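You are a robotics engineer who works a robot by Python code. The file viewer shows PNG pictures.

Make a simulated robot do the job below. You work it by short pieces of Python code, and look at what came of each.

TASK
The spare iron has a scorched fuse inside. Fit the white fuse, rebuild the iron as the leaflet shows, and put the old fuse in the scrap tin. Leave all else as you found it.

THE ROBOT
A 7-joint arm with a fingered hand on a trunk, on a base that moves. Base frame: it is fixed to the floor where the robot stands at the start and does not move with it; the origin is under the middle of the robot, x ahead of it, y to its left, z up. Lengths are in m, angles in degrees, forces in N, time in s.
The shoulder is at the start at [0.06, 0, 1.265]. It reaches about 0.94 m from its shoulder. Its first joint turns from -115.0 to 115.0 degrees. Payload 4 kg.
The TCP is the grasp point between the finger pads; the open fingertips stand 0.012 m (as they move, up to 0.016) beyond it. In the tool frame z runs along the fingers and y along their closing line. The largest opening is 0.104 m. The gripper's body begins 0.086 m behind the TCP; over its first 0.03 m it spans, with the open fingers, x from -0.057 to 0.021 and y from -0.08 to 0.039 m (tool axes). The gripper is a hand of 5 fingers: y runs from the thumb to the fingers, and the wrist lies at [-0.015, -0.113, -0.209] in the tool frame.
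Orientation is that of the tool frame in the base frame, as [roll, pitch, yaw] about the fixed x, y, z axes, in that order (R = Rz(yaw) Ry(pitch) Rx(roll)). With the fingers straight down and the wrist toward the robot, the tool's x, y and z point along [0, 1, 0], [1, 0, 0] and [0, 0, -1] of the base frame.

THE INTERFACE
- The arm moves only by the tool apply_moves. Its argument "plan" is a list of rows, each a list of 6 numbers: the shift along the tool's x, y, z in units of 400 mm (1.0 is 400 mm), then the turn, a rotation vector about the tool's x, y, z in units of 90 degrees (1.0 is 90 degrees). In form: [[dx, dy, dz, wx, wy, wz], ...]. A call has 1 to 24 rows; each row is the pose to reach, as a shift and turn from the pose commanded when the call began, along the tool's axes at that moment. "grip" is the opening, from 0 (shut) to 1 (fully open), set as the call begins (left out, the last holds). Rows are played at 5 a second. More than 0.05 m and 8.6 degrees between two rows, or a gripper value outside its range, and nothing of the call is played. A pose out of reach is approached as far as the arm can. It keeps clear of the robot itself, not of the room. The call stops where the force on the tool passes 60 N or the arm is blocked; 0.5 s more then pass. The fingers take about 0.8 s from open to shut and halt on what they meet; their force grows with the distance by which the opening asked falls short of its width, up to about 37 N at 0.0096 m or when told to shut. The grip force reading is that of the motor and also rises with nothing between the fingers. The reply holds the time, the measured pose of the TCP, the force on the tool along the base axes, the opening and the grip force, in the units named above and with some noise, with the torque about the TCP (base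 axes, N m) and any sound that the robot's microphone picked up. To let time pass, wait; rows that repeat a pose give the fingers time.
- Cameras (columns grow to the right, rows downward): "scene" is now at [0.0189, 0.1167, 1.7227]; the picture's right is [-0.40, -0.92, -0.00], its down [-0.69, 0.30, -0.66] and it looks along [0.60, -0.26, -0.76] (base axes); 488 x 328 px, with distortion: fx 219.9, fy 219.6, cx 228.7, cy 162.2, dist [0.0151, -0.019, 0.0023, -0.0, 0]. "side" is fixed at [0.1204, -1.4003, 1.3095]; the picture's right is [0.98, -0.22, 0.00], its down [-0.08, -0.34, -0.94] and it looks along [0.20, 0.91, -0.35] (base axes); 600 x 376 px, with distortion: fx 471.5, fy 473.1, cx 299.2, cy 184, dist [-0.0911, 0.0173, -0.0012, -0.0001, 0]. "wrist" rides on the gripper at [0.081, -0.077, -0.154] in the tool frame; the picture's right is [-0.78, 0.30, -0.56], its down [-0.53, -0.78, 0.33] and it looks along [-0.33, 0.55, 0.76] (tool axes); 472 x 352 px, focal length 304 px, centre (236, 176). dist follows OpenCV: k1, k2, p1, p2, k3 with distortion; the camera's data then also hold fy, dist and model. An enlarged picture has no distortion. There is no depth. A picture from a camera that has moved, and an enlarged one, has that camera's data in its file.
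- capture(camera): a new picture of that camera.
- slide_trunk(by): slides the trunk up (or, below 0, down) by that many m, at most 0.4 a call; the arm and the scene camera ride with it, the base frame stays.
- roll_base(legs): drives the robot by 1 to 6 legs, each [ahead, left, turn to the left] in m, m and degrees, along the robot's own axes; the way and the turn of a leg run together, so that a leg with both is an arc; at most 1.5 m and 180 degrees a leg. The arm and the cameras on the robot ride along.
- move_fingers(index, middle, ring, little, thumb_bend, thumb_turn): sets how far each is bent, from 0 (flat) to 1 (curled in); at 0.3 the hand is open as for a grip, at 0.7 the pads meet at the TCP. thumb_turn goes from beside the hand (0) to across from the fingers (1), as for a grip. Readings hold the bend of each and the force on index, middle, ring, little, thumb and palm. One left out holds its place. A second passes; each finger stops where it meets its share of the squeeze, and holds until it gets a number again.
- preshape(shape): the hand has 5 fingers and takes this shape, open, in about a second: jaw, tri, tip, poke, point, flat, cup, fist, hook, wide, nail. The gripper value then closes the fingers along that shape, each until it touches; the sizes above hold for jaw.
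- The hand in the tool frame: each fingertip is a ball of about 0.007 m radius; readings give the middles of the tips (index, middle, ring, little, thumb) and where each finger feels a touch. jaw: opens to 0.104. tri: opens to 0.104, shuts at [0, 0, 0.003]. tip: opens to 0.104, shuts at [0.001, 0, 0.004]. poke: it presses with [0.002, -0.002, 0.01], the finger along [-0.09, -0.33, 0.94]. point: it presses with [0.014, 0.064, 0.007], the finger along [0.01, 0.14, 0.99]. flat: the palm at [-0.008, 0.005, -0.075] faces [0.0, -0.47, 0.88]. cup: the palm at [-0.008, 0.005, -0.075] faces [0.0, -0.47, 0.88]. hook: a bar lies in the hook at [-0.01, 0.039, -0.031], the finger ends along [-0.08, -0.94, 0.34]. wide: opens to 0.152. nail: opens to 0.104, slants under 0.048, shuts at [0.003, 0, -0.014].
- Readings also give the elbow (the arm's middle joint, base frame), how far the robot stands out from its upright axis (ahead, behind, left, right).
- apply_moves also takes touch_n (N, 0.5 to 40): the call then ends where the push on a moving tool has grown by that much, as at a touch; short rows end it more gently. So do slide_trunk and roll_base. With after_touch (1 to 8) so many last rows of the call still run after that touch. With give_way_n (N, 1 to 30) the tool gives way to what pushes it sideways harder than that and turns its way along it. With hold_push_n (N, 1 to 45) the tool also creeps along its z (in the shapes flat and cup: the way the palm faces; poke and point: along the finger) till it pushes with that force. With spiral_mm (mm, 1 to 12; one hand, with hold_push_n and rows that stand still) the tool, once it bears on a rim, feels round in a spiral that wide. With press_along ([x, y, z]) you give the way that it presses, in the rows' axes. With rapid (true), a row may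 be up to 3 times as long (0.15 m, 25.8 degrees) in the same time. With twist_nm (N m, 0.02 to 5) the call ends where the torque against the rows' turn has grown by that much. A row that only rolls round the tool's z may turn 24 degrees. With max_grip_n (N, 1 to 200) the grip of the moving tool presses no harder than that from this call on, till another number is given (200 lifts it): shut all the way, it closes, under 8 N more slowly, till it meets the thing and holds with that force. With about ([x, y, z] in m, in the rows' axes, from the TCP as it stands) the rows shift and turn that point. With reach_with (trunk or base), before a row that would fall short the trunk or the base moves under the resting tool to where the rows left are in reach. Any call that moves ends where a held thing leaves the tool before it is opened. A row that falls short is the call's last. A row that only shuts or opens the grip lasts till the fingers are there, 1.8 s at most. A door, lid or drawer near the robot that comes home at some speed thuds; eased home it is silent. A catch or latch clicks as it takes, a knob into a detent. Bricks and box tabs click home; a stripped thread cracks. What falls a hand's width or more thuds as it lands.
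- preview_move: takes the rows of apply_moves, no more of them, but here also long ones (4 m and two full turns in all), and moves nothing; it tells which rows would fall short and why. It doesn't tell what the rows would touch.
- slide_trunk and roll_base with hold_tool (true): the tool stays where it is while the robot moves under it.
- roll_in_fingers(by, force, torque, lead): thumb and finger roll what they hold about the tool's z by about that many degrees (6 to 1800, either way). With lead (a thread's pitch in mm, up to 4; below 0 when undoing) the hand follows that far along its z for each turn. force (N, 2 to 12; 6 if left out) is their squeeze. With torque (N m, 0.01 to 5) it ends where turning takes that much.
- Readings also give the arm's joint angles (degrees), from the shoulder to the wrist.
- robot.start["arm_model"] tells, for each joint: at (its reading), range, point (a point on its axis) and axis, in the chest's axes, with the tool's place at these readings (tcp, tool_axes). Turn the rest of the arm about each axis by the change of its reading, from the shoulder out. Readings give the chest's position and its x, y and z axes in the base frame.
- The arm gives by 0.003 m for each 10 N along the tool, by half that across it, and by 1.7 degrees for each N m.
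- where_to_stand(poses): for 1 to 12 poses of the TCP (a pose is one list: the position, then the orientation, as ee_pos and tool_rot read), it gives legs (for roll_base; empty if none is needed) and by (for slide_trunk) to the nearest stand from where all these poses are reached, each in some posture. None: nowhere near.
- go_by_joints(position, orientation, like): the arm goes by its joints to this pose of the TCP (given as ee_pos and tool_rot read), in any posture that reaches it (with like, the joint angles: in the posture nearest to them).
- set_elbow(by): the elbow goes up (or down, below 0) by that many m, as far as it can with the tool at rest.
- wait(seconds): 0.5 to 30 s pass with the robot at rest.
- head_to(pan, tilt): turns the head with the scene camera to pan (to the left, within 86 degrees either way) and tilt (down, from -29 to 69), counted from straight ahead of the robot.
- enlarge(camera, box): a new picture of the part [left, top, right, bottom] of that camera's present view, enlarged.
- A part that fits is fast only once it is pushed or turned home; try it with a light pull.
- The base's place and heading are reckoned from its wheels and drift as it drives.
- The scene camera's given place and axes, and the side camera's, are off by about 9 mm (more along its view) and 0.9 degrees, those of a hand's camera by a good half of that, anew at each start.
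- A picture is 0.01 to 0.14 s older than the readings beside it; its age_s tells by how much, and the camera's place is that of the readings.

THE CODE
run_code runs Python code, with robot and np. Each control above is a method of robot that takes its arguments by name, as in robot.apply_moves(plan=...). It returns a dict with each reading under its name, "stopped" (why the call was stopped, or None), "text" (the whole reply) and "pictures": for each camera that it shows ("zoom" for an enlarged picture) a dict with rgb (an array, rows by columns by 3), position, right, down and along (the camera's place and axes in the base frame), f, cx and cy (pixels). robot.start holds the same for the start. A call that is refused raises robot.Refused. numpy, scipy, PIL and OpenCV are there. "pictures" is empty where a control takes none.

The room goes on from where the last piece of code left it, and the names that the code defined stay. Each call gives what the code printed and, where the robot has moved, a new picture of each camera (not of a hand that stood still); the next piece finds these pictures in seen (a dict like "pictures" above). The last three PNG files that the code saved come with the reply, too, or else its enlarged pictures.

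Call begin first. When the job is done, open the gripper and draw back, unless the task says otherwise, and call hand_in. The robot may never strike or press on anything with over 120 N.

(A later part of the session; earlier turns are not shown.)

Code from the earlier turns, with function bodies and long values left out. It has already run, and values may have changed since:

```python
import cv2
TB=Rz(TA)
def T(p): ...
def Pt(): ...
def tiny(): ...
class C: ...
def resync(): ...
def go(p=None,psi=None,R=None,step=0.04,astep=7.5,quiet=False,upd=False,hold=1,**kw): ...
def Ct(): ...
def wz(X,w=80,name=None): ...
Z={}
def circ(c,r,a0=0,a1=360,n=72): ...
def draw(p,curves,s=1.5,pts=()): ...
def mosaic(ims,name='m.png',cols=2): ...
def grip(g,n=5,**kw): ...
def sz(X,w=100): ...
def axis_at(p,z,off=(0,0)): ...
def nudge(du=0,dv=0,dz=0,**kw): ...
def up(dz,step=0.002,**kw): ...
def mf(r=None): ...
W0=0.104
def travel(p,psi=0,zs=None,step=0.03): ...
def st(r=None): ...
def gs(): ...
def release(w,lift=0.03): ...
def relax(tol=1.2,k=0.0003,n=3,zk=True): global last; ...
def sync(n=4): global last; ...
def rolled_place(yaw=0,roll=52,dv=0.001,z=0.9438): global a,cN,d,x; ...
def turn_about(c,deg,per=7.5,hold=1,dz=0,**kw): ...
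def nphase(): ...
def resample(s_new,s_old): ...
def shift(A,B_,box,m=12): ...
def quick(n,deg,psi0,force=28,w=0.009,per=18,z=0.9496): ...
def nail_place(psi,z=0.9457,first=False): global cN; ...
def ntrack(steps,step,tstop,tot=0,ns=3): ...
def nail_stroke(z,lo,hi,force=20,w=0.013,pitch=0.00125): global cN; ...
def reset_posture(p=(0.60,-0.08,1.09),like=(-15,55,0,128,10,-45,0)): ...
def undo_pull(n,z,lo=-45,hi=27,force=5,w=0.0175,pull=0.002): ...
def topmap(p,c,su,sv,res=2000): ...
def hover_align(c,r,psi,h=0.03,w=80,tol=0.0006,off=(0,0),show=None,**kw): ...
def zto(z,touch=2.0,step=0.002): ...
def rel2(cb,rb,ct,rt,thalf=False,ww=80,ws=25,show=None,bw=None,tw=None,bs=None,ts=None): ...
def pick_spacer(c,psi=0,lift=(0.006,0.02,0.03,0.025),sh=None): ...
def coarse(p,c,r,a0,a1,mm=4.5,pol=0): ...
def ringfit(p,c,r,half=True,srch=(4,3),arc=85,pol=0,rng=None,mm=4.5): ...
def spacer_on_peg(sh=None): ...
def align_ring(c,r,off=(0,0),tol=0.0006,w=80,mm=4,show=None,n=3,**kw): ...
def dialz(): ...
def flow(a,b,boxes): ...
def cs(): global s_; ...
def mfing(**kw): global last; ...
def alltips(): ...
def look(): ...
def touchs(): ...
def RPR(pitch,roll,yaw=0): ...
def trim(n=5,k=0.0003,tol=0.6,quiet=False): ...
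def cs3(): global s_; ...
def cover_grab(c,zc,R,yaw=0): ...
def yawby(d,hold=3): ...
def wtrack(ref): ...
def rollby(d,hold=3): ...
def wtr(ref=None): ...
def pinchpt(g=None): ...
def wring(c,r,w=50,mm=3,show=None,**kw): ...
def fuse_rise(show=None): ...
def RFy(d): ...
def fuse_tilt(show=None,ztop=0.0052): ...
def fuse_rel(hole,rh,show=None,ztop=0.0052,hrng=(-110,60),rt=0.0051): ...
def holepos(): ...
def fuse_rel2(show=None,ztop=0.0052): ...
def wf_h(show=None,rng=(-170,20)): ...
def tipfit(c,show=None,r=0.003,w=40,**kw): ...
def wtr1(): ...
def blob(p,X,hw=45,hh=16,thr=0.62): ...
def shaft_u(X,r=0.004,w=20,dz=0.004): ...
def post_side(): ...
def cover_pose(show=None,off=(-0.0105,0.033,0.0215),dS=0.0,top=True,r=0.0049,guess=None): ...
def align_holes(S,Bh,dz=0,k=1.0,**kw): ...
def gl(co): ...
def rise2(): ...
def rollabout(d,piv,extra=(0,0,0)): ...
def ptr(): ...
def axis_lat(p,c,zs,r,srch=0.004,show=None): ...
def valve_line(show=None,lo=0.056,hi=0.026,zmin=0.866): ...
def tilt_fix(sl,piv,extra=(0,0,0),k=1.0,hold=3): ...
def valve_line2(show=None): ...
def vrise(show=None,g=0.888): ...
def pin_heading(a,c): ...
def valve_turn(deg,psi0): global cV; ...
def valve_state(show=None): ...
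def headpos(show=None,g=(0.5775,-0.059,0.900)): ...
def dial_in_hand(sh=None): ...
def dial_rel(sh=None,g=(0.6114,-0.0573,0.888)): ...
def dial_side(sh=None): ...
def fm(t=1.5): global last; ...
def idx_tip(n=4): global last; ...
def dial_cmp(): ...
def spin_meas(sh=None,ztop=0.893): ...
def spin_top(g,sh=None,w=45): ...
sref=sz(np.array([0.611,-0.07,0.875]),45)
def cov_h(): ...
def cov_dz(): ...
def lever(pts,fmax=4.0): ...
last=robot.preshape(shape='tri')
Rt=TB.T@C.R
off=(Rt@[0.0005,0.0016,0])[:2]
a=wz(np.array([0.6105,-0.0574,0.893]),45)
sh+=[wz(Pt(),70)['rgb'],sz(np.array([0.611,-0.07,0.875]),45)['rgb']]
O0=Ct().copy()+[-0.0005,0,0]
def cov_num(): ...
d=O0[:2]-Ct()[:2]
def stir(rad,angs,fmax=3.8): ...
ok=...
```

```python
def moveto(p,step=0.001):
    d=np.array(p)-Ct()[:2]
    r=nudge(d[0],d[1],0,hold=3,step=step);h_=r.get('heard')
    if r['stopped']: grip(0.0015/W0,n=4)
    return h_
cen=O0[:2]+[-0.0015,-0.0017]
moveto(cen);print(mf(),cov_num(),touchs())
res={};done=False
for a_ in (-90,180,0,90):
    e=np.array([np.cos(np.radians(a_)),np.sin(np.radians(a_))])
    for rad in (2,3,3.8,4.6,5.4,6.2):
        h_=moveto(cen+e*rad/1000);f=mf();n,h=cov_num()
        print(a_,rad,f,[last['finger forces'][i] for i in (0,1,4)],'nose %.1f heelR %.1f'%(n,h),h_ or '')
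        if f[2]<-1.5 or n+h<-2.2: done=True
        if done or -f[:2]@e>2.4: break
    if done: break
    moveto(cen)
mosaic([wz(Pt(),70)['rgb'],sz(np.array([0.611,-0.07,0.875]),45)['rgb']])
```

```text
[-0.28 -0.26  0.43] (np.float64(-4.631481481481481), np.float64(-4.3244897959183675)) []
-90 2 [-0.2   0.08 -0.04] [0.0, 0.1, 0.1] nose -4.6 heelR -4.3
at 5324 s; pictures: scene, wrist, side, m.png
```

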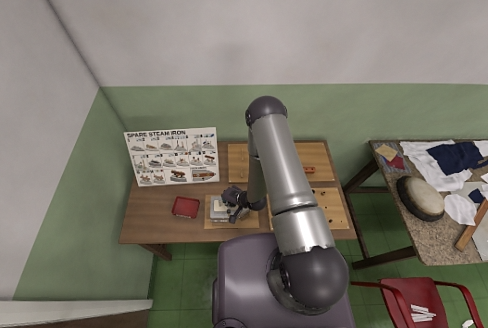

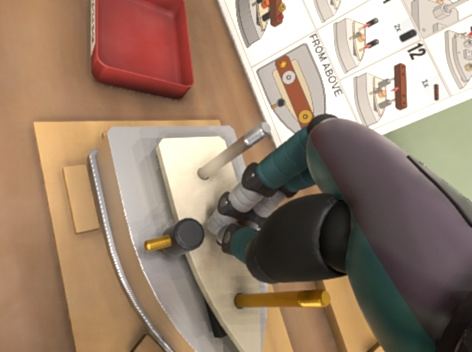

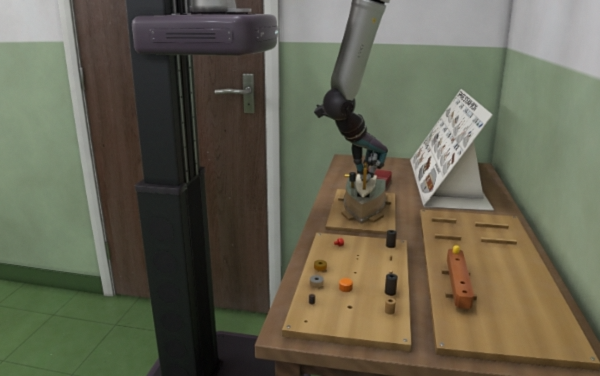

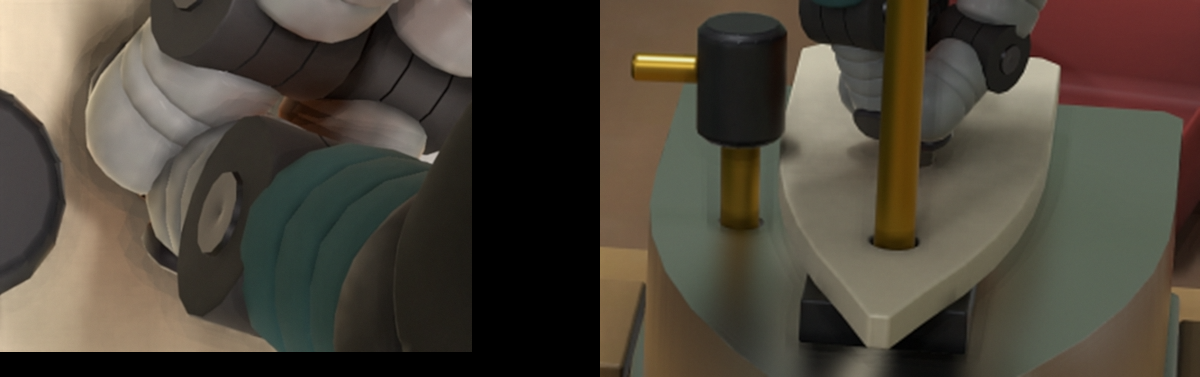

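```python
r=up(0.015,step=0.002,touch_n=2);grip(0.014/W0,n=4,max_grip_n=5);r=up(0.065,step=0.006,touch_n=2)
go((0.611,-0.0576,0.975),48,quiet=True,upd=True,hold=2);sync(3)
sh=[];spin_meas(sh,0.888)
s_n=dial_cmp()
old=Z['plate_home_side'];im=resample(sz(np.array([0.611,-0.07,0.87]),100),old)
for nm,box in dict(nose=(265,245,310,290),heelR=(410,150,445,185),heelL=(170,135,205,170),covnose=(265,300,300,345),post=(285,45,320,100)).items(): print(nm,shift(old['rgb'],im,box))
mosaic([sh[0],draw(s_n,[circ([0.6115,-0.0576,0.888],0.0027,n=16)],1.0),old['rgb'],im])
```

```text
e [ 0.035 -0.999] spindle lat -1.45 tilt 3.90 deg res 0.20 | wide -1.72 5.45 | post e [ 0.374 -0.927] lat -0.79 tilt -0.20 res 0.03
{'dialL': [-2.17, -21.19, 0.23], 'dialR': [7.58, -9.95, 0.15], 'dialBot': [-18.79, 12.37, 0.08], 'valve': [-9.55, -3.61, 0.62], 'post': [-0.43, 0.2, 0.99], 'plateR': [4.95, 0.41, 0.98]}
nose (np.float64(-2.8), np.float64(-0.72), 0.96)
heelR (np.float64(2.03), np.float64(0.14), 0.94)
heelL (np.float64(-4.84), np.float64(-10.4), 0.26)
covnose (np.float64(-5.85), np.float64(-1.09), 0.96)
post (np.float64(0.06), np.float64(0.31), 0.81)
at 5334 s; pictures: scene, wrist, side, m.png
```

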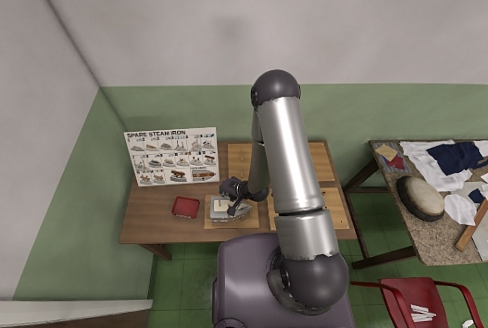

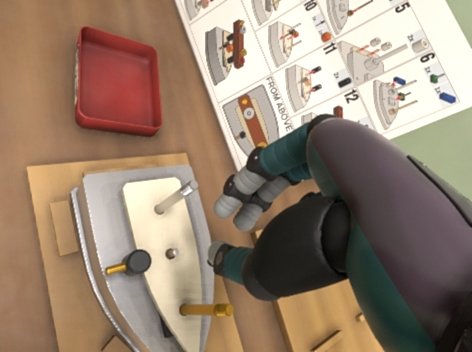

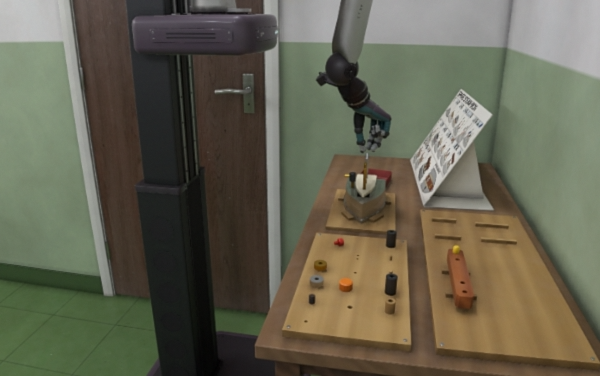

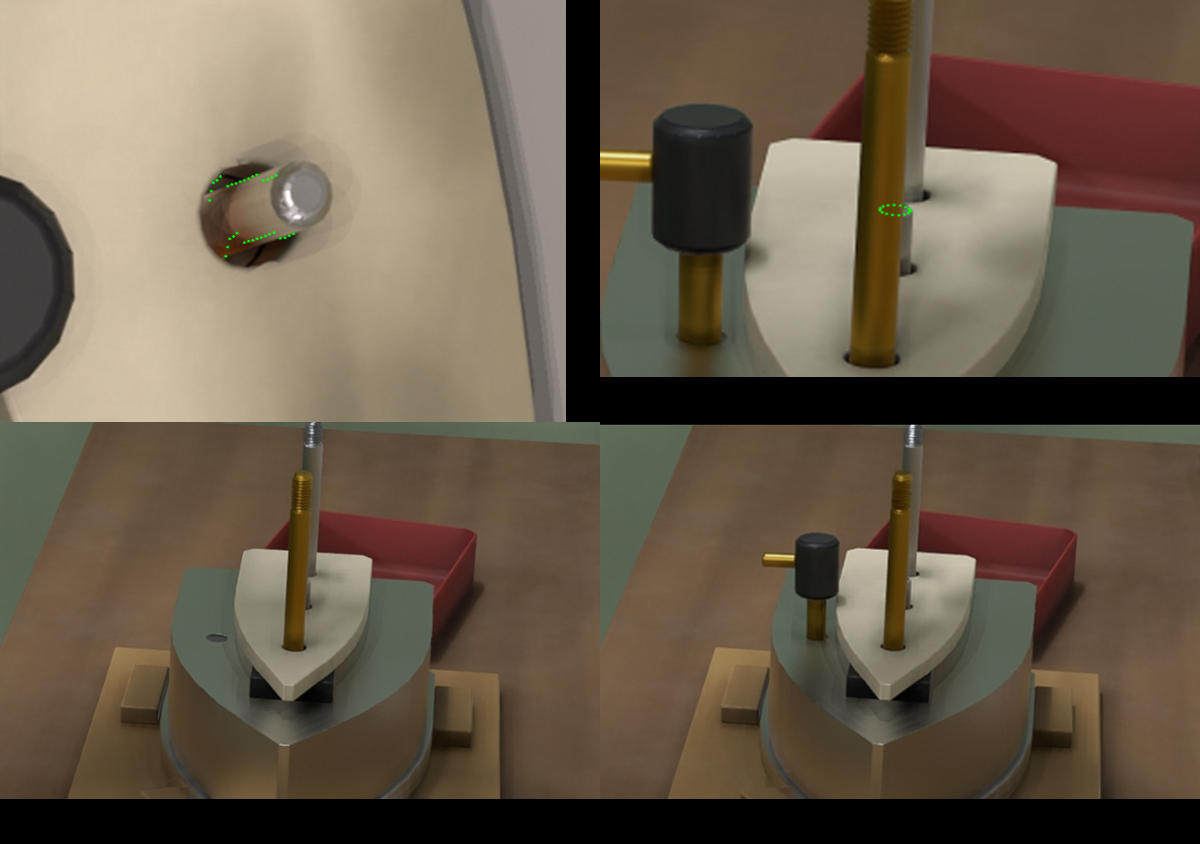

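```python
last=robot.preshape(shape='tip');resync();grip(0.002/W0,n=6,max_grip_n=12)
tp=np.mean([np.array(robot.wait(seconds=0.5)['fingertips']) for k in range(4)],0);print((tp*1000).round(1).tolist());sync(3)
offp=(tp[0,:2]+tp[4,:2])/2;print(offp)
g=np.array([0.6112,-0.0568,0.888])
r=zto(0.935,step=0.003)
def spin_top2(sh=None):
    a=wz(g,45);best=None
    x=ringfit(a,g-[0,0,0.001],0.0027,half=False,mm=2)[0]
    ax=axis_at(a,0.887,offp)
    if sh is not None: sh.append(draw(a,[circ(x,0.0027,n=24)],1.2,pts=[ax]))
    return x,(x-ax)[:2]
sh=[];print(spin_top2(sh))
r=zto(0.912,step=0.002);print(spin_top2(sh))
sh.append(sz(np.array([0.611,-0.0576,0.895]),30)['rgb']);mosaic(sh,cols=3)
```

```text
[[2.5, 1.7, 4.0], [-8.9, -1.4, -58.6], [-25.0, -3.8, -64.7], [-36.7, -5.4, -71.0], [-1.8, -6.2, 2.6]]
[ 0.0004 -0.0022]
t 5346.9  | P [ 0.6108 -0.0571  0.9344] rv [-0.   0.3 48. ] F [-0.   0.1 -0.2] w 0.0001 ff [0.0, 0.0, 0.1, 0.0, 0.0, 0.0] []
(array([ 0.6119, -0.0557,  0.887 ]), array([0.0024, 0.0019]))
t 5349.9  | P [ 0.6118 -0.0573  0.9126] rv [-0.   0.3 48. ] F [ 0.6 -0.9  0.4] w 0.0001 ff [0.0, 0.0, 0.0, 0.1, 0.1, 0.1] []
(array([ 0.612 , -0.0567,  0.887 ]), array([0.0015, 0.0022]))
at 5350 s; pictures: scene, wrist, side, m.png
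```

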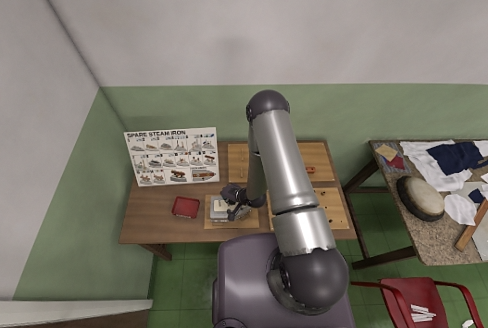

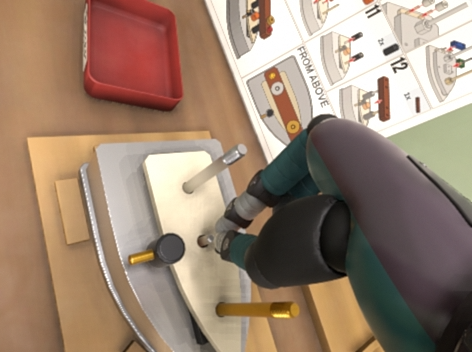

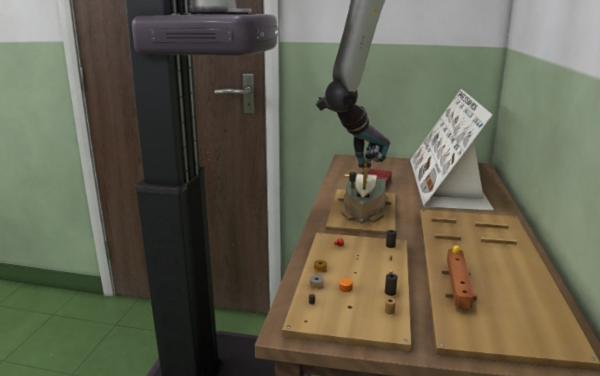

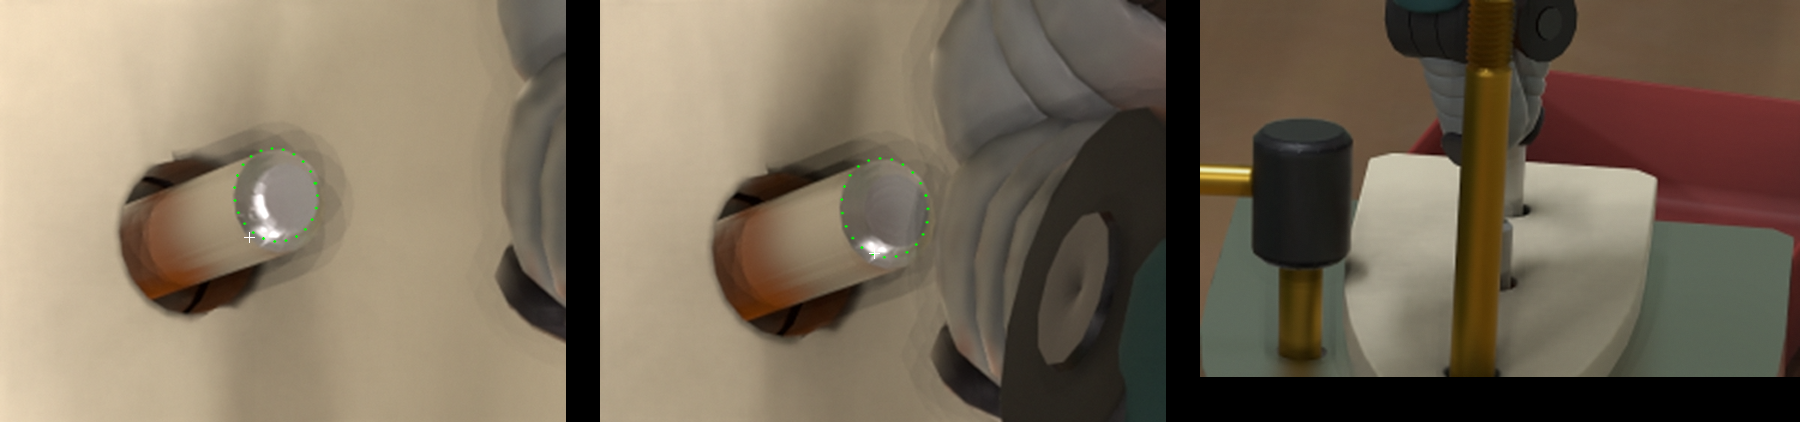

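```python
grip(0.010/W0,n=4);grip(0.004/W0,n=6)
tp=np.mean([np.array(robot.wait(seconds=0.5)['fingertips']) for k in range(4)],0);print((tp[[0,4]]*1000).round(1).tolist());sync(2)
offp=(tp[0,:2]+tp[4,:2])/2;print(offp)
sh=[];x,d=spin_top2(sh);print(x,d)
nudge(d[0]*0.9,d[1]*0.9,0,hold=2);x,d=spin_top2(sh);print(x,d)
sh.append(sz(np.array([0.611,-0.0576,0.895]),30)['rgb']);mosaic(sh,cols=3)
```

```text
[[0.8, 9.1, 3.7], [-0.1, -10.6, 3.2]]
[ 0.0003 -0.0007]
[ 0.6119 -0.0567  0.887 ] [0.0003 0.001 ]
[ 0.6118 -0.0566  0.887 ] [-0.0001 -0.0003]
at 5358 s; pictures: scene, wrist, side, m.png
```

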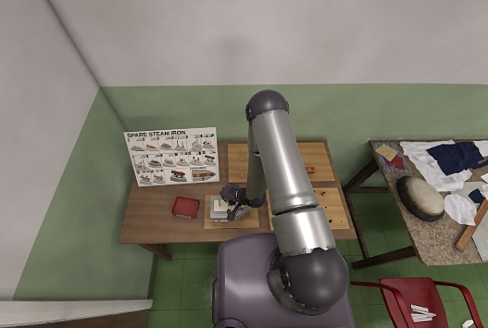

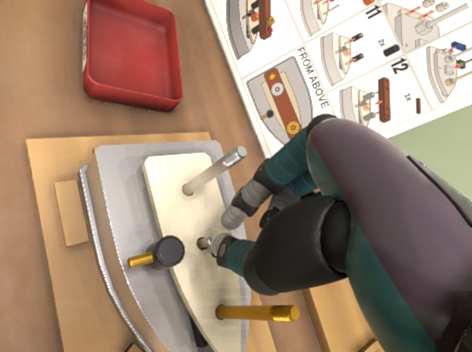

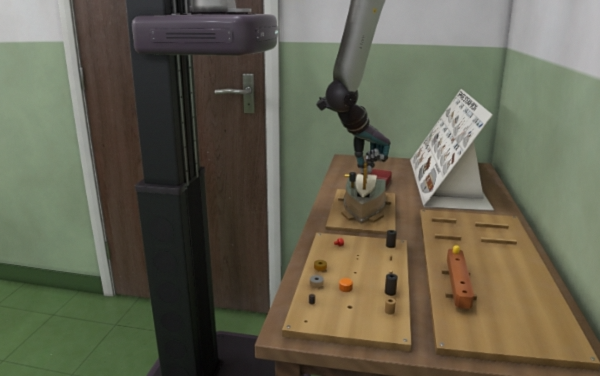

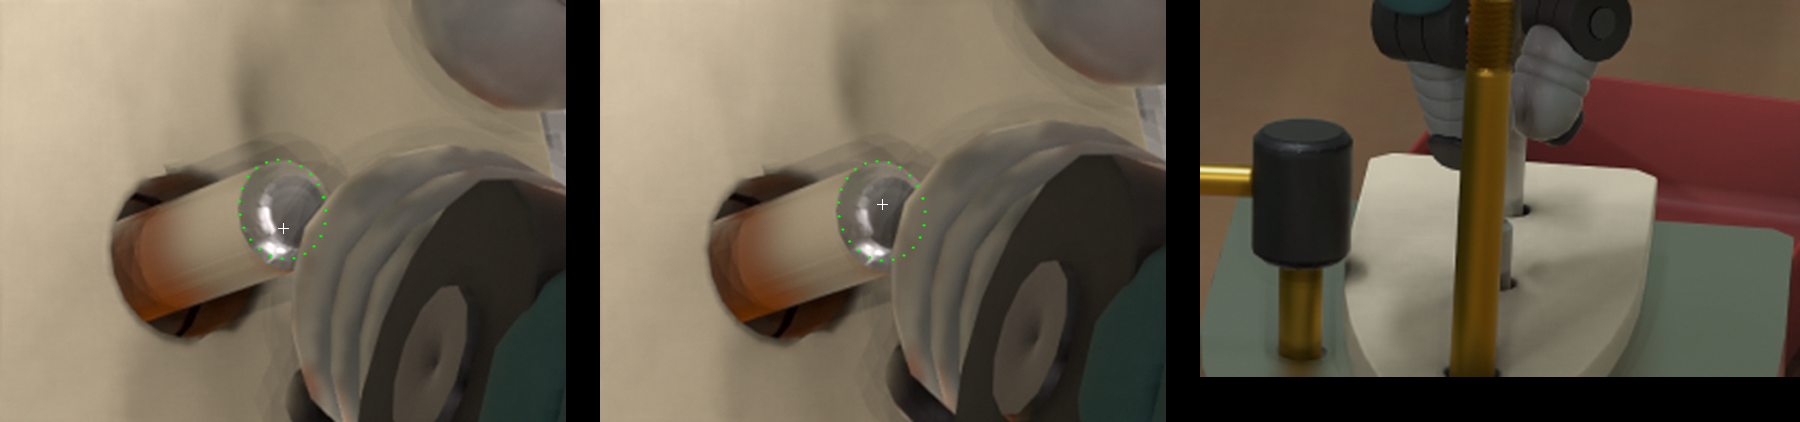

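```python
grip(0.009/W0,n=4,max_grip_n=8)
r=zto(0.8915,step=0.0015)
grip(0.001/W0,n=7,max_grip_n=8);gs();print(touchs(),last.get('heard'))
trim(tol=0.5)
for k in range(9):
    f=mf()
    r=nudge(np.clip(f[0]*0.0003,-0.0003,0.0003) if abs(f[0])>0.35 else 0,np.clip(f[1]*0.0003,-0.0003,0.0003) if abs(f[1])>0.35 else 0,-0.0005,hold=3);f=mf()
    print(Ct().round(4),f,last['finger forces'],touchs(),r.get('heard') or '')
    if r.get('heard') or r['stopped'] or f[2]>8: break
mosaic([wz(Pt(),70)['rgb'],sz(np.array([0.611,-0.0576,0.89]),30)['rgb']])
```

```text
t 5362.0  | P [ 0.6119 -0.056   0.8916] rv [-0.   0.3 48. ] F [ 0.  -0.1  0.3] w 0.0104 ff [0.0, 0.1, 0.0, 0.0, 0.0, 0.0] []
w 0.0017 ff [5.5, 0.0, 0.0, 0.1, 6.2, 0.1] F [ 0.02 -0.24  0.41] [[2.6, 7.0, 3.9], [-8.7, -3.8, -59.6], [1.4, -9.5, 3.1]]
['touch: [[0.0005, 0.0017, 0.0041], -, -, -, [0.0, -0.0031, 0.0033]]'] None
  trim [ 0.02 -0.24  0.41] [5.5, 0.0, 0.0, 0.1, 6.2, 0.1] [0.69, 1.0, 1.0]
[ 0.6122 -0.0563  0.8912] [-0.28 -0.61  1.25] [5.6, 0.0, 0.0, 0.1, 6.4, 0.0] ['touch: [[-0.0001, 0.0023, 0.0037], -, -, -, [0.0004, -0.0034, 0.0031]]'] 
[ 0.6122 -0.0565  0.8907] [-0.5  -0.3   1.81] [6.1, 0.2, 0.0, 0.0, 6.7, 0.0] ['touch: [[-0.0001, 0.0027, 0.0041], -, -, -, [-0.0005, -0.0032, 0.0032]]'] 
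[ 0.612  -0.0565  0.8902] [-0.31 -0.13  1.52] [7.0, 0.1, 0.1, 0.0, 7.2, 0.0] ['touch: [[0.0003, 0.0019, 0.0044], -, -, -, [-0.0004, -0.0035, 0.0025]]'] 
HEARD snap
[ 0.612  -0.0565  0.8897] [-0.84 -0.88  2.84] [6.7, 0.0, 0.0, 0.0, 7.8, 0.0] ['touch: [[0.0002, 0.0007, 0.0044], -, -, -, [-0.0001, -0.0037, 0.0027]]'] snap
at 5368 s; pictures: scene, wrist, side, m.png
```

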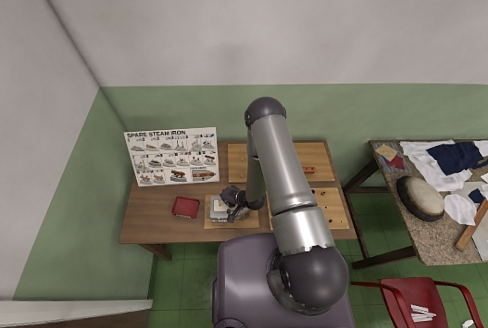

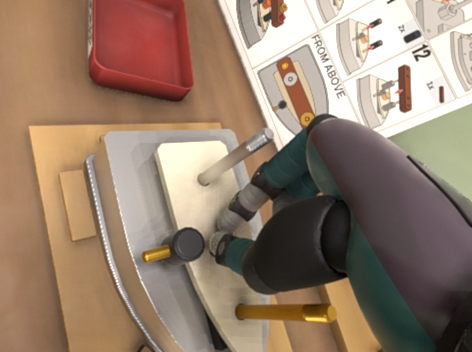

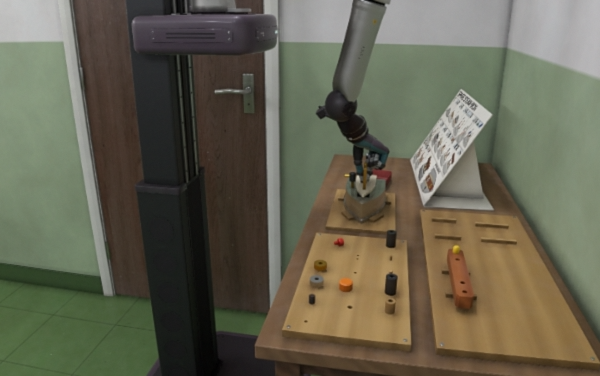

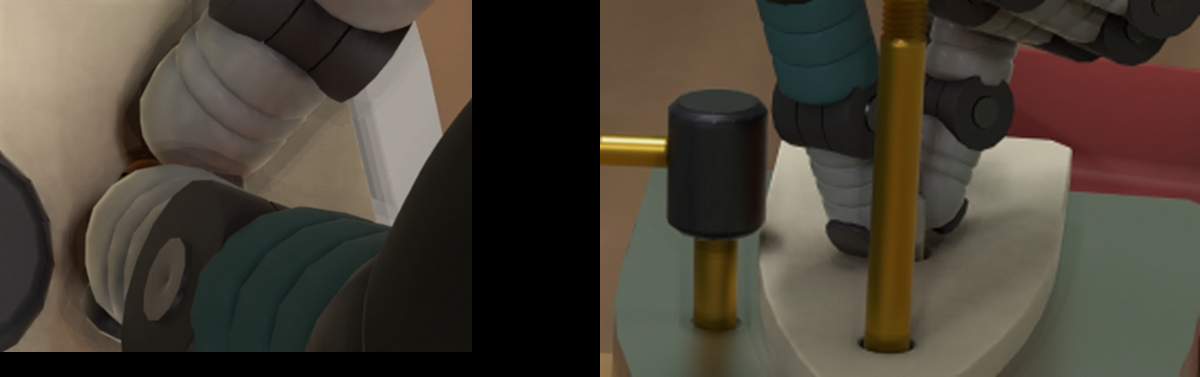

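```python
for k in range(4):
    f=fm(1.0);print(f)
    if np.linalg.norm(f[:2])<0.45: break
    nudge(np.clip(f[0]*0.00025,-0.0003,0.0003),np.clip(f[1]*0.00025,-0.0003,0.0003),0,hold=2)
r=grip(0.014/W0,n=7);print(mf(),r.get('heard'),last['finger forces'])
r=up(0.015,step=0.002,touch_n=2);print(r.get('heard'));r=up(0.07,step=0.007,touch_n=3);st()
tiny()
```

```text
[-1.5  -0.35  2.65]
[-1.11  0.17  2.24]
[-1.19  0.24  2.01]
[0.71 0.18 2.14]
[ 0.05 -0.17  0.48] None [0.0, 0.0, 0.0, 0.0, 0.0, 0.0]
None
t 5383.4  | P [ 0.6109 -0.0559  0.9747] rv [-0.   0.3 48. ] F [-0.3  0.4 -1.1] w 0.0127 ff [0.0, 0.0, 0.1, 0.0, 0.1, 0.0] []
at 5383 s; pictures: scene, wrist, side, t.png
```

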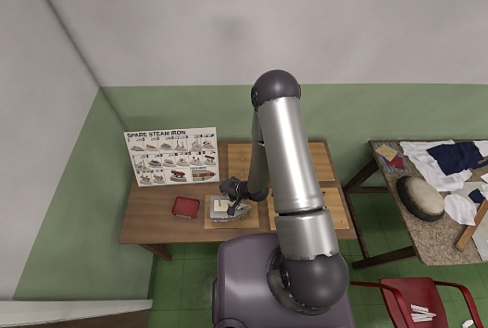

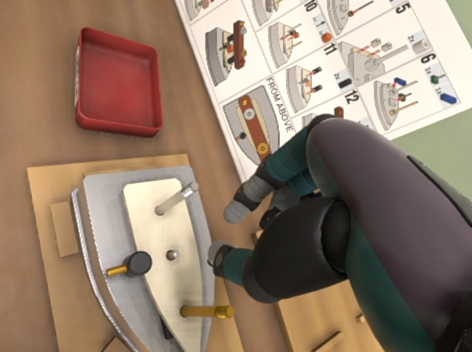

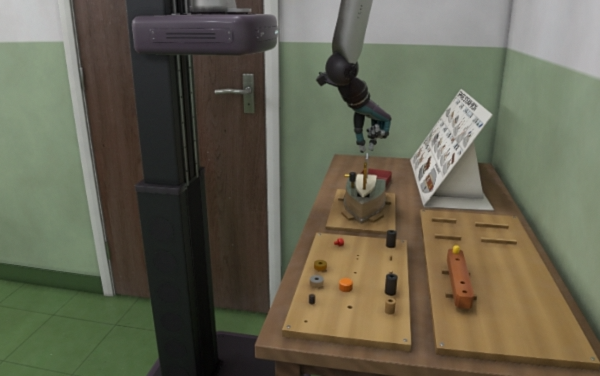

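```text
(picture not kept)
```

```python
SOUNDS=[]
def _wrap(name):
    f=getattr(robot,name)
    if getattr(f,'_w',False): return
    def g(*a,**k):
        r=f(*a,**k)
        if isinstance(r,dict) and r.get('heard'): SOUNDS.append((r.get('t'),name,r['heard']))
        return r
    g._w=True;setattr(robot,name,g)
try:
    for nm in ['apply_moves','wait','preshape','move_fingers','capture','enlarge','set_elbow','go_by_joints','slide_trunk','head_to','roll_in_fingers']: _wrap(nm)
    print('wrapped')
except Exception as e: print('nowrap',e)
last=robot.preshape(shape='tri');resync();grip(0.03/W0,n=4,max_grip_n=8)
go((0.60,-0.07,1.03),20,upd=True,quiet=True);reset_posture((0.60,-0.10,1.09))
go((0.585,-0.07,1.03),-45,upd=True,quiet=True);go((0.578,-0.0576,0.985),-90,upd=True,quiet=True);print(last['joint angles'],T(last['elbow']))
sh=[];print(vrise(sh,0.8805));hd=valve_state(sh)
a=wz((0.572,-0.057,0.895),70);print('pin',pin_heading(a,hd));mosaic(sh,cols=3)
```

```text
wrapped
t 5390.6  | P [ 0.6018 -0.0997  1.0893] rv [-0.   0.1  0.1] F [ 0.6  0.1 -0.1] w 0.03 ff [0.0, 0.0, 0.0, 0.1, 0.0, 0.0] []
[-20.6, 46.5, 3.1, 139.7, 22.2, -43.6, 0.5] [ 0.5249 -0.1157  1.6464]
[-28.6, 69.4, 16.8, 103.9, 121.2, -54.4, 3.2] [ 0.5746 -0.0481  1.5276]
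0.22
head wrist [ 0.5755 -0.0566  0.9   ] side [ 0.577  -0.0492  0.9   ] -> [ 0.5773 -0.0548] | stem u at .87 0.5775 | steel [ 0.6102 -0.0171  0.9475] brass [ 0.61   -0.1043  0.9475]
pin (array([-2. ,  0.9]), 56)
at 5395 s; pictures: scene, wrist, side, m.png
```

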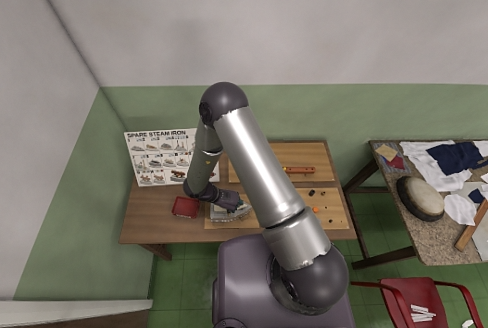

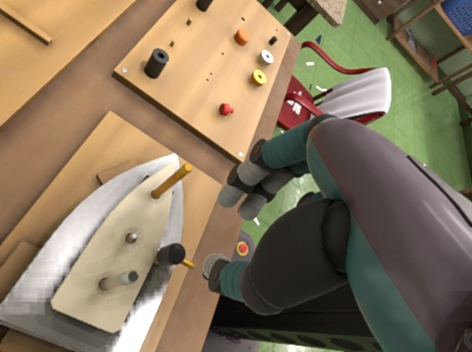

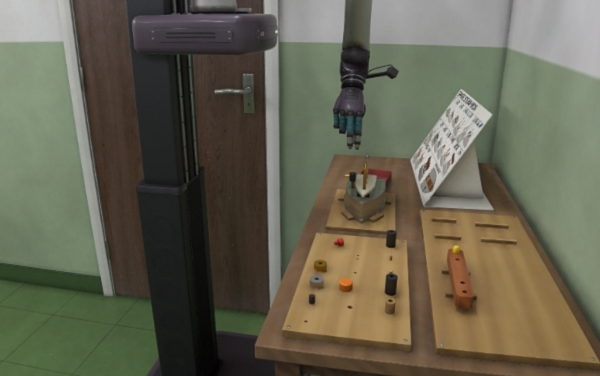

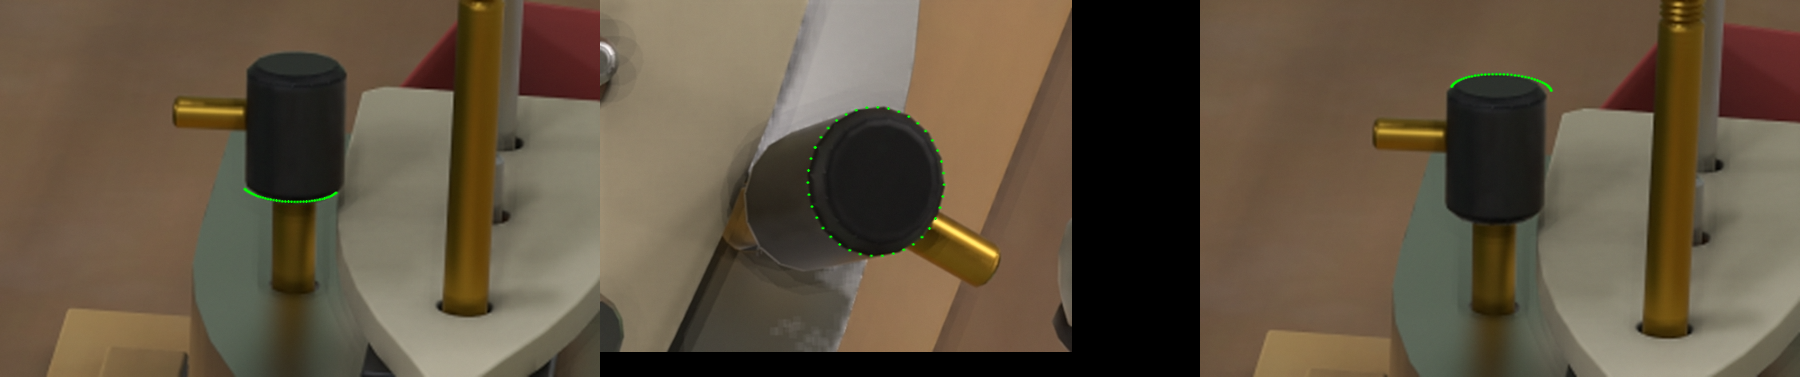

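```python
cV=np.array([0.5758,-0.0564,0.900])
go((0.576,-0.056,0.916),-90,step=0.008,upd=True,quiet=True)
cV=hover_align(cV,0.009,-90,off=(0,0.001))
zto(0.8955,step=0.003)
grip(0.016/W0,n=4,max_grip_n=10);grip(0.008/W0,n=5);gs();trim()
for k in range(7):
    r=nudge(0,0,0.0005,hold=3);f=mf();print(f,vrise(g=0.8805),r.get('heard') or '')
    if f[2]<-3 or r.get('heard'): break
print(SOUNDS);tiny()
```

```text
align res mm [0.56 0.98] target [ 0.5756 -0.0565  0.9   ]
t 5400.4  | P [ 0.5742 -0.056   0.8961] rv [ -0.2  -0.2 -90. ] F [ 0.1 -0.5  0.1] w 0.03 ff [0.0, 0.0, 0.0, 0.1, 0.0, 0.0] []
w 0.0103 ff [4.3, 1.9, 0.1, 0.0, 6.7, 0.0] F [0.05 0.01 0.53] [[9.9, 12.0, 4.7], [-9.4, 11.0, 2.8], [-0.1, -13.1, 3.1]]
  trim [0.05 0.01 0.53] [4.3, 1.9, 0.1, 0.0, 6.7, 0.0] [0.65, 0.68, 1.0]
[-0.28 -0.24  0.16] 0.49 
[ 0.35 -0.13 -0.19] 0.47 
[-0.2  -0.39 -2.34] 0.31 
[-0.45 -0.38 -2.98] 0.38 
[-0.12 -0.18 -3.41] 0.3 
[]
at 5409 s; pictures: scene, wrist, side, t.png
```

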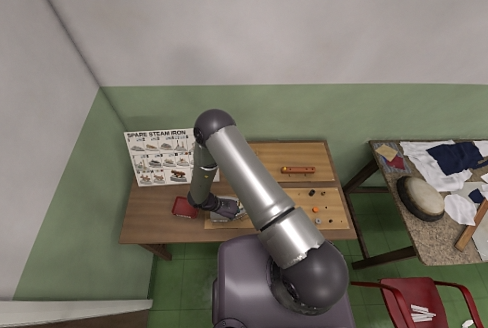

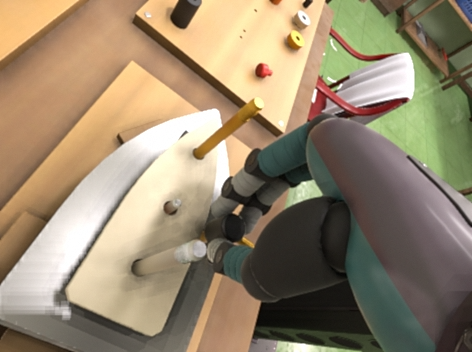

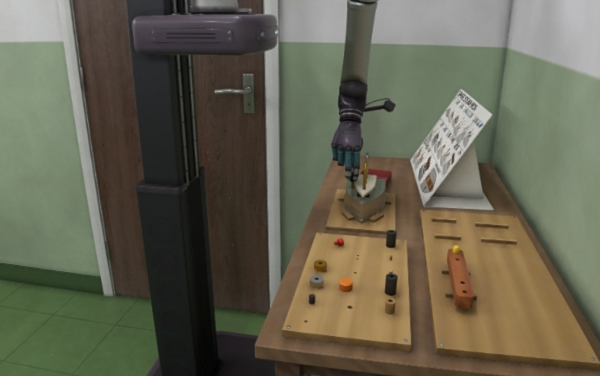

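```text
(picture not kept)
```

```python
nudge(0.0012,-0.0007,-0.002,hold=3,step=0.001);print(mf())
grip(0.003/W0,n=6,max_grip_n=18);gs();trim()
for k in range(9):
    r=nudge(0,0,-0.0009,hold=3);f=mf();print(f,vrise(g=0.8805),r.get('heard') or '')
    if f[2]>12.3 or r.get('heard'): break
    if np.linalg.norm(f[:2])>1.2: nudge(np.clip(f[0]*0.0003,-0.0005,0.0005),np.clip(f[1]*0.0003,-0.0005,0.0005),0)
for k in range(8):
    nudge(0,0,0.0008,hold=2)
    if mf()[2]<2.5: break
grip(0.008/W0,n=4,max_grip_n=6);gs()
def valve_u():
    s_old=Z['valve_home'][1];im=resample(sz((0.578,-0.0576,0.88),30),s_old)
    a_=shift(s_old['rgb'],im,(240,135,365,200),m=20);b_=shift(s_old['rgb'],im,(440,5,520,60),m=12)
    return a_,b_
print(valve_u());print(SOUNDS)
mosaic([Z['valve_home'][1]['rgb'],sz((0.578,-0.0576,0.88),30)['rgb']])
```

```text
[-0.33  0.52 -0.03]
w 0.0093 ff [8.6, 4.8, 0.0, 0.1, 11.4, 0.0] F [-0.29  0.33 -0.31] [[8.8, 11.8, 4.5], [-8.9, 9.9, 3.3], [0.4, -13.1, 2.6]]
  trim [-0.29  0.33 -0.31] [8.6, 4.8, 0.0, 0.1, 11.4, 0.0] [0.65, 0.69, 1.0]
[-0.47 -0.36  1.34] -0.15 
[-0.17 -0.3   3.61] -0.39 
[-0.26 -0.08  4.38] -0.41 
[-0.51  0.03  6.72] -0.44 
[-0.12 -0.91  9.4 ] -0.44 
[-0.04 -0.86 10.93] -0.72 
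[-0.1  -0.42 12.35] -0.78 
w 0.0098 ff [2.4, 2.2, 0.0, 0.1, 2.8, 0.0] F [ 0.21 -0.38  2.46] [[9.8, 12.8, 3.4], [-9.2, 9.7, 2.9], [-0.1, -13.8, 2.6]]
((np.float64(0.02), np.float64(-0.29), 0.16), (np.float64(-0.24), np.float64(0.43), 0.97))
[]
at 5423 s; pictures: scene, wrist, side, m.png
```

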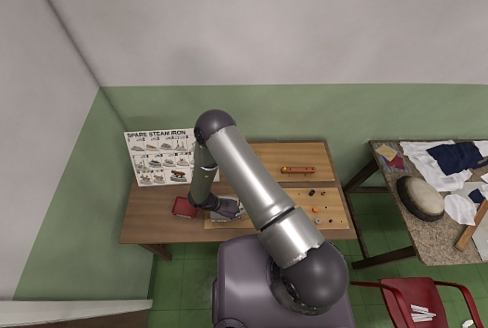

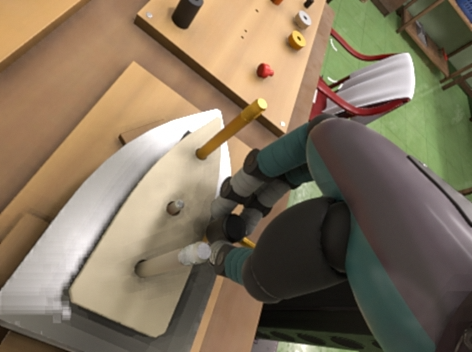

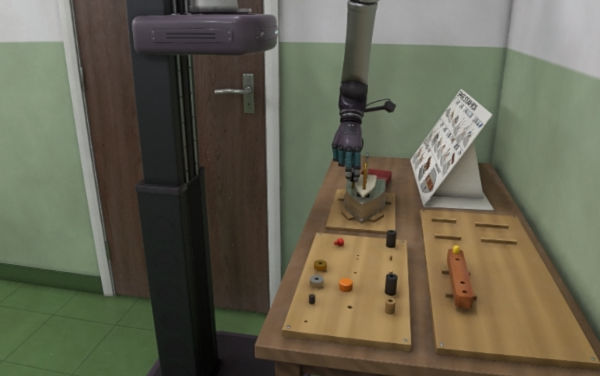

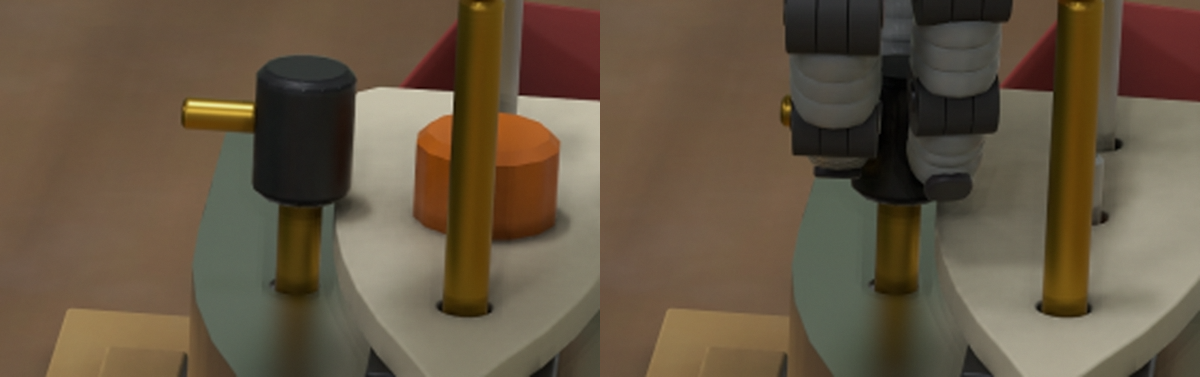

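```python
nudge(0,0,0.0005,hold=2)
release(0.03,0.012);up(0.07,step=0.005,touch_n=3)
sh=[];print(vrise(sh,0.8805));hd=valve_state(sh)
a=wz((0.572,-0.057,0.895),70);print('pin',pin_heading(a,hd))
s_old=Z['valve_home'][1];im=resample(sz((0.578,-0.0576,0.88),30),s_old);print(shift(s_old['rgb'],im,(170,50,365,210),m=20))
go((0.58,-0.07,1.04),-45,upd=True,quiet=True)
reset_posture((0.60,-0.15,1.09))
go((0.60,-0.33,1.03),25,upd=True,quiet=True)
go((0.600,-0.4756,0.96),48,upd=True,quiet=True)
grip(0.036/W0,n=3,max_grip_n=7)
go((0.600,-0.4756,0.88),48,upd=True,quiet=True,step=0.02)
dc=align_ring(np.array([0.600,-0.4756,0.8298]),0.0108)
r=zto(0.845,step=0.003)
dc=align_ring(dc,0.0108,off=(0,0.001),show=sh);print(SOUNDS);mosaic(sh)
```

```text
-0.09
head wrist [ 0.5767 -0.0573  0.9   ] side [ 0.5783 -0.0501  0.9   ] -> [ 0.5786 -0.0553] | stem u at .87 0.5783 | steel [ 0.6098 -0.0176  0.9475] brass [ 0.6096 -0.1049  0.9475]
pin (array([-3.3, -1.9]), 56)
(np.float64(-1.85), np.float64(3.96), 0.64)
t 5437.5  | P [ 0.6002 -0.15    1.0895] rv [-0.1  0.  -0.2] F [ 0.1  0.5 -0.4] w 0.0298 ff [0.0, 0.0, 0.1, 0.0, 0.0, 0.0] []
[-11.7, 46.9, -0.7, 142.1, 8.7, -45.8, 3.2] [ 0.537  -0.1506  1.6447]
align res mm [0.38 0.35] target [ 0.601  -0.474   0.8298]
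t 5447.1  | P [ 0.5992 -0.4749  0.8447] rv [ 0.   0.2 47.9] F [-0.   0.9 -0.7] w 0.0377 ff [0.0, 0.1, 0.0, 0.0, 0.1, 0.1] []
align res mm [-0.25 -0.48] target [ 0.6009 -0.4751  0.8298]
[]
at 5448 s; pictures: scene, wrist, side, m.png
```

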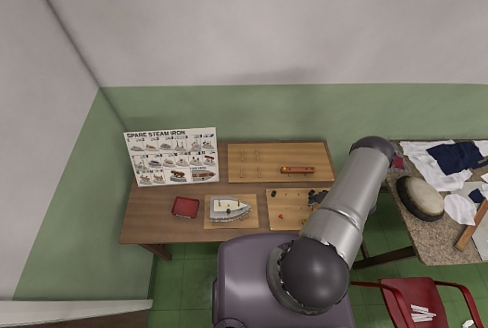

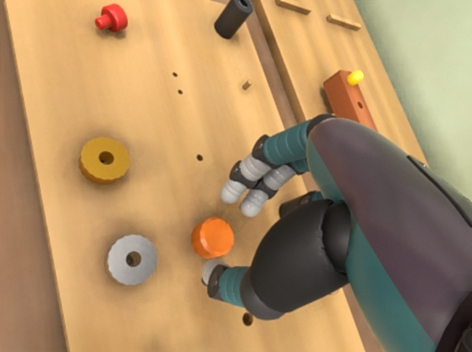

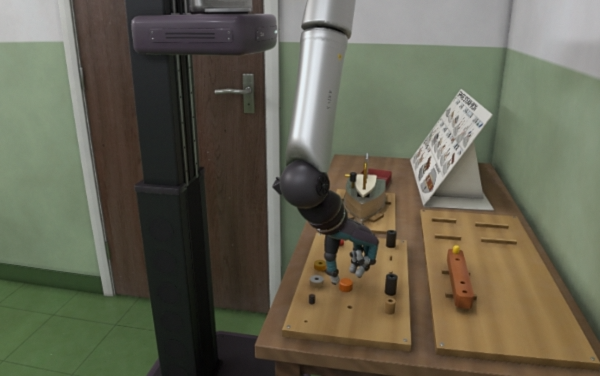

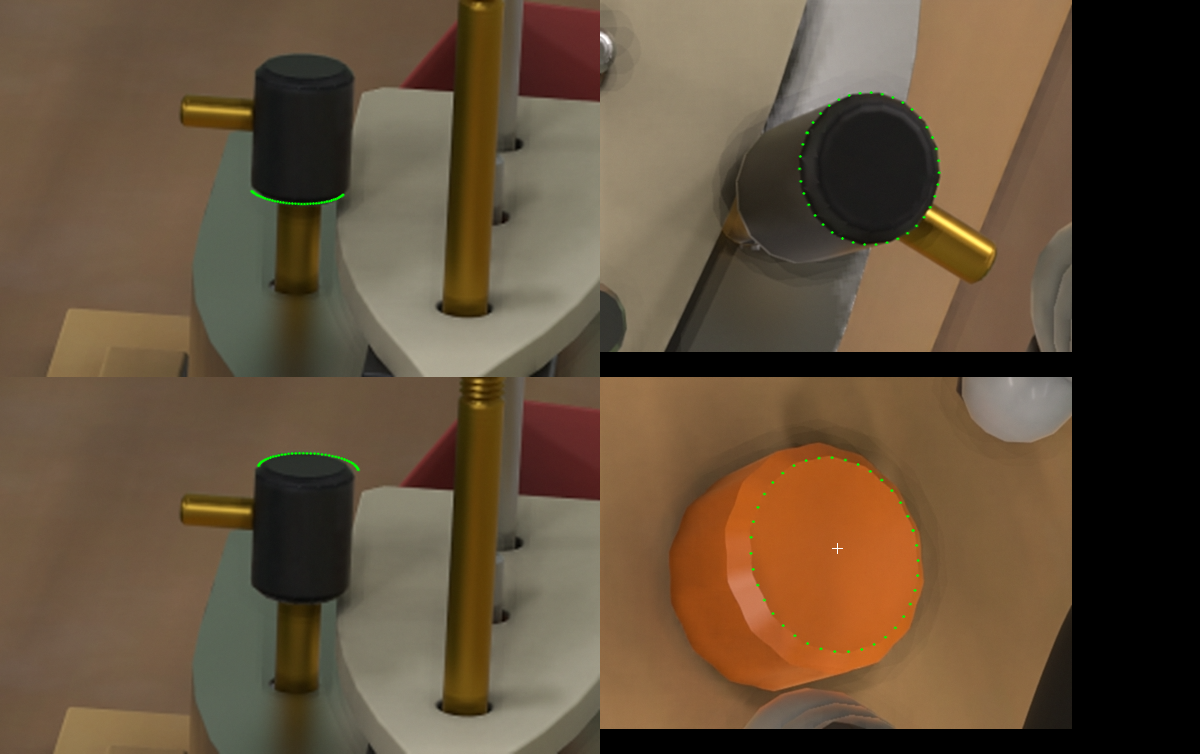

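```python
r=zto(0.8277)
grip(0.025/W0,n=4,max_grip_n=5);grip(0.0165/W0,n=6);gs();relax(zk=False);zg=Ct()[2];print(zg)
r=up(0.006,step=0.001,touch_n=3);gs()
r=up(0.03,step=0.003,touch_n=3);gs()
if last['finger forces'][4]>1.5:
    travel((0.611,-0.0572,0.985),48,zs=1.02,step=0.02);gs();print(last['joint angles'])
    r=zto(0.955,step=0.003)
    if not r['stopped']: r=zto(0.934,step=0.002)
    sync(3)
    sh=[];a,s,xt,xb,yt,yb=dial_in_hand(sh)
    sh2=[];xt,xb,xs=dial_rel(sh2,(0.6116,-0.0566,0.888));sh.append(cv2.resize(sh2[0],None,fx=0.6,fy=0.6,interpolation=cv2.INTER_AREA))
    mosaic(sh)
```

```text
t 5450.0  | P [ 0.5999 -0.476   0.8291] rv [ 0.   0.2 47.9] F [0.2 0.2 0.4] w 0.0377 ff [0.0, 0.0, 0.0, 0.1, 0.1, 0.1] []
w 0.0211 ff [2.0, 1.6, 0.0, 0.1, 3.7, 0.1] F [-0.06 -0.1  -0.12] [[8.7, 16.4, 3.9], [-9.1, 17.9, 3.0], [0.6, -16.6, 1.6]]
0.8277125
w 0.0204 ff [2.0, 1.7, 0.1, 0.1, 3.8, 0.1] F [-0.35 -0.12  0.04] [[8.7, 16.4, 3.9], [-9.1, 17.9, 3.0], [0.0, -17.4, 3.3]]
w 0.0193 ff [2.4, 1.7, 0.0, 0.0, 3.8, 0.0] F [ 0.03 -0.06 -0.27] [[8.7, 16.4, 3.9], [-8.3, 18.1, 3.7], [0.0, -17.4, 3.3]]
w 0.0194 ff [2.4, 2.3, 0.0, 0.0, 4.4, 0.0] F None [[7.9, 15.9, 4.1], [-8.3, 18.1, 3.7], [0.3, -16.1, 2.3]]
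[-9.8, 67.9, 1.5, 122.7, -29.3, -45.2, -11.0]
t 5471.0  | P [ 0.6104 -0.0573  0.9545] rv [-0.2 -0.1 47.9] F [ 0.4 -0.2  0.4] w 0.0194 ff [2.4, 2.3, 0.0, 0.0, 4.3, 0.0] []
t 5473.8  | P [ 0.6098 -0.0567  0.9346] rv [-0.2 -0.1 47.9] F [-0.  -0.2 -0.1] w 0.0186 ff [1.9, 2.9, 0.1, 0.1, 4.5, 0.0] []
wrist top [ 0.6124 -0.0561  0.9362] bot [ 0.612  -0.0561  0.9201] | side top [ 0.6125 -0.0555  0.9362] bot [ 0.6128 -0.0551  0.9201]
top [ 0.6124 -0.0561  0.9362] bot [ 0.612  -0.0562  0.9201] sp [ 0.6111 -0.0562  0.887 ] d [-0.93 -0.09] [-1.29 -0.16]
at 5475 s; pictures: scene, wrist, side, m.png
```

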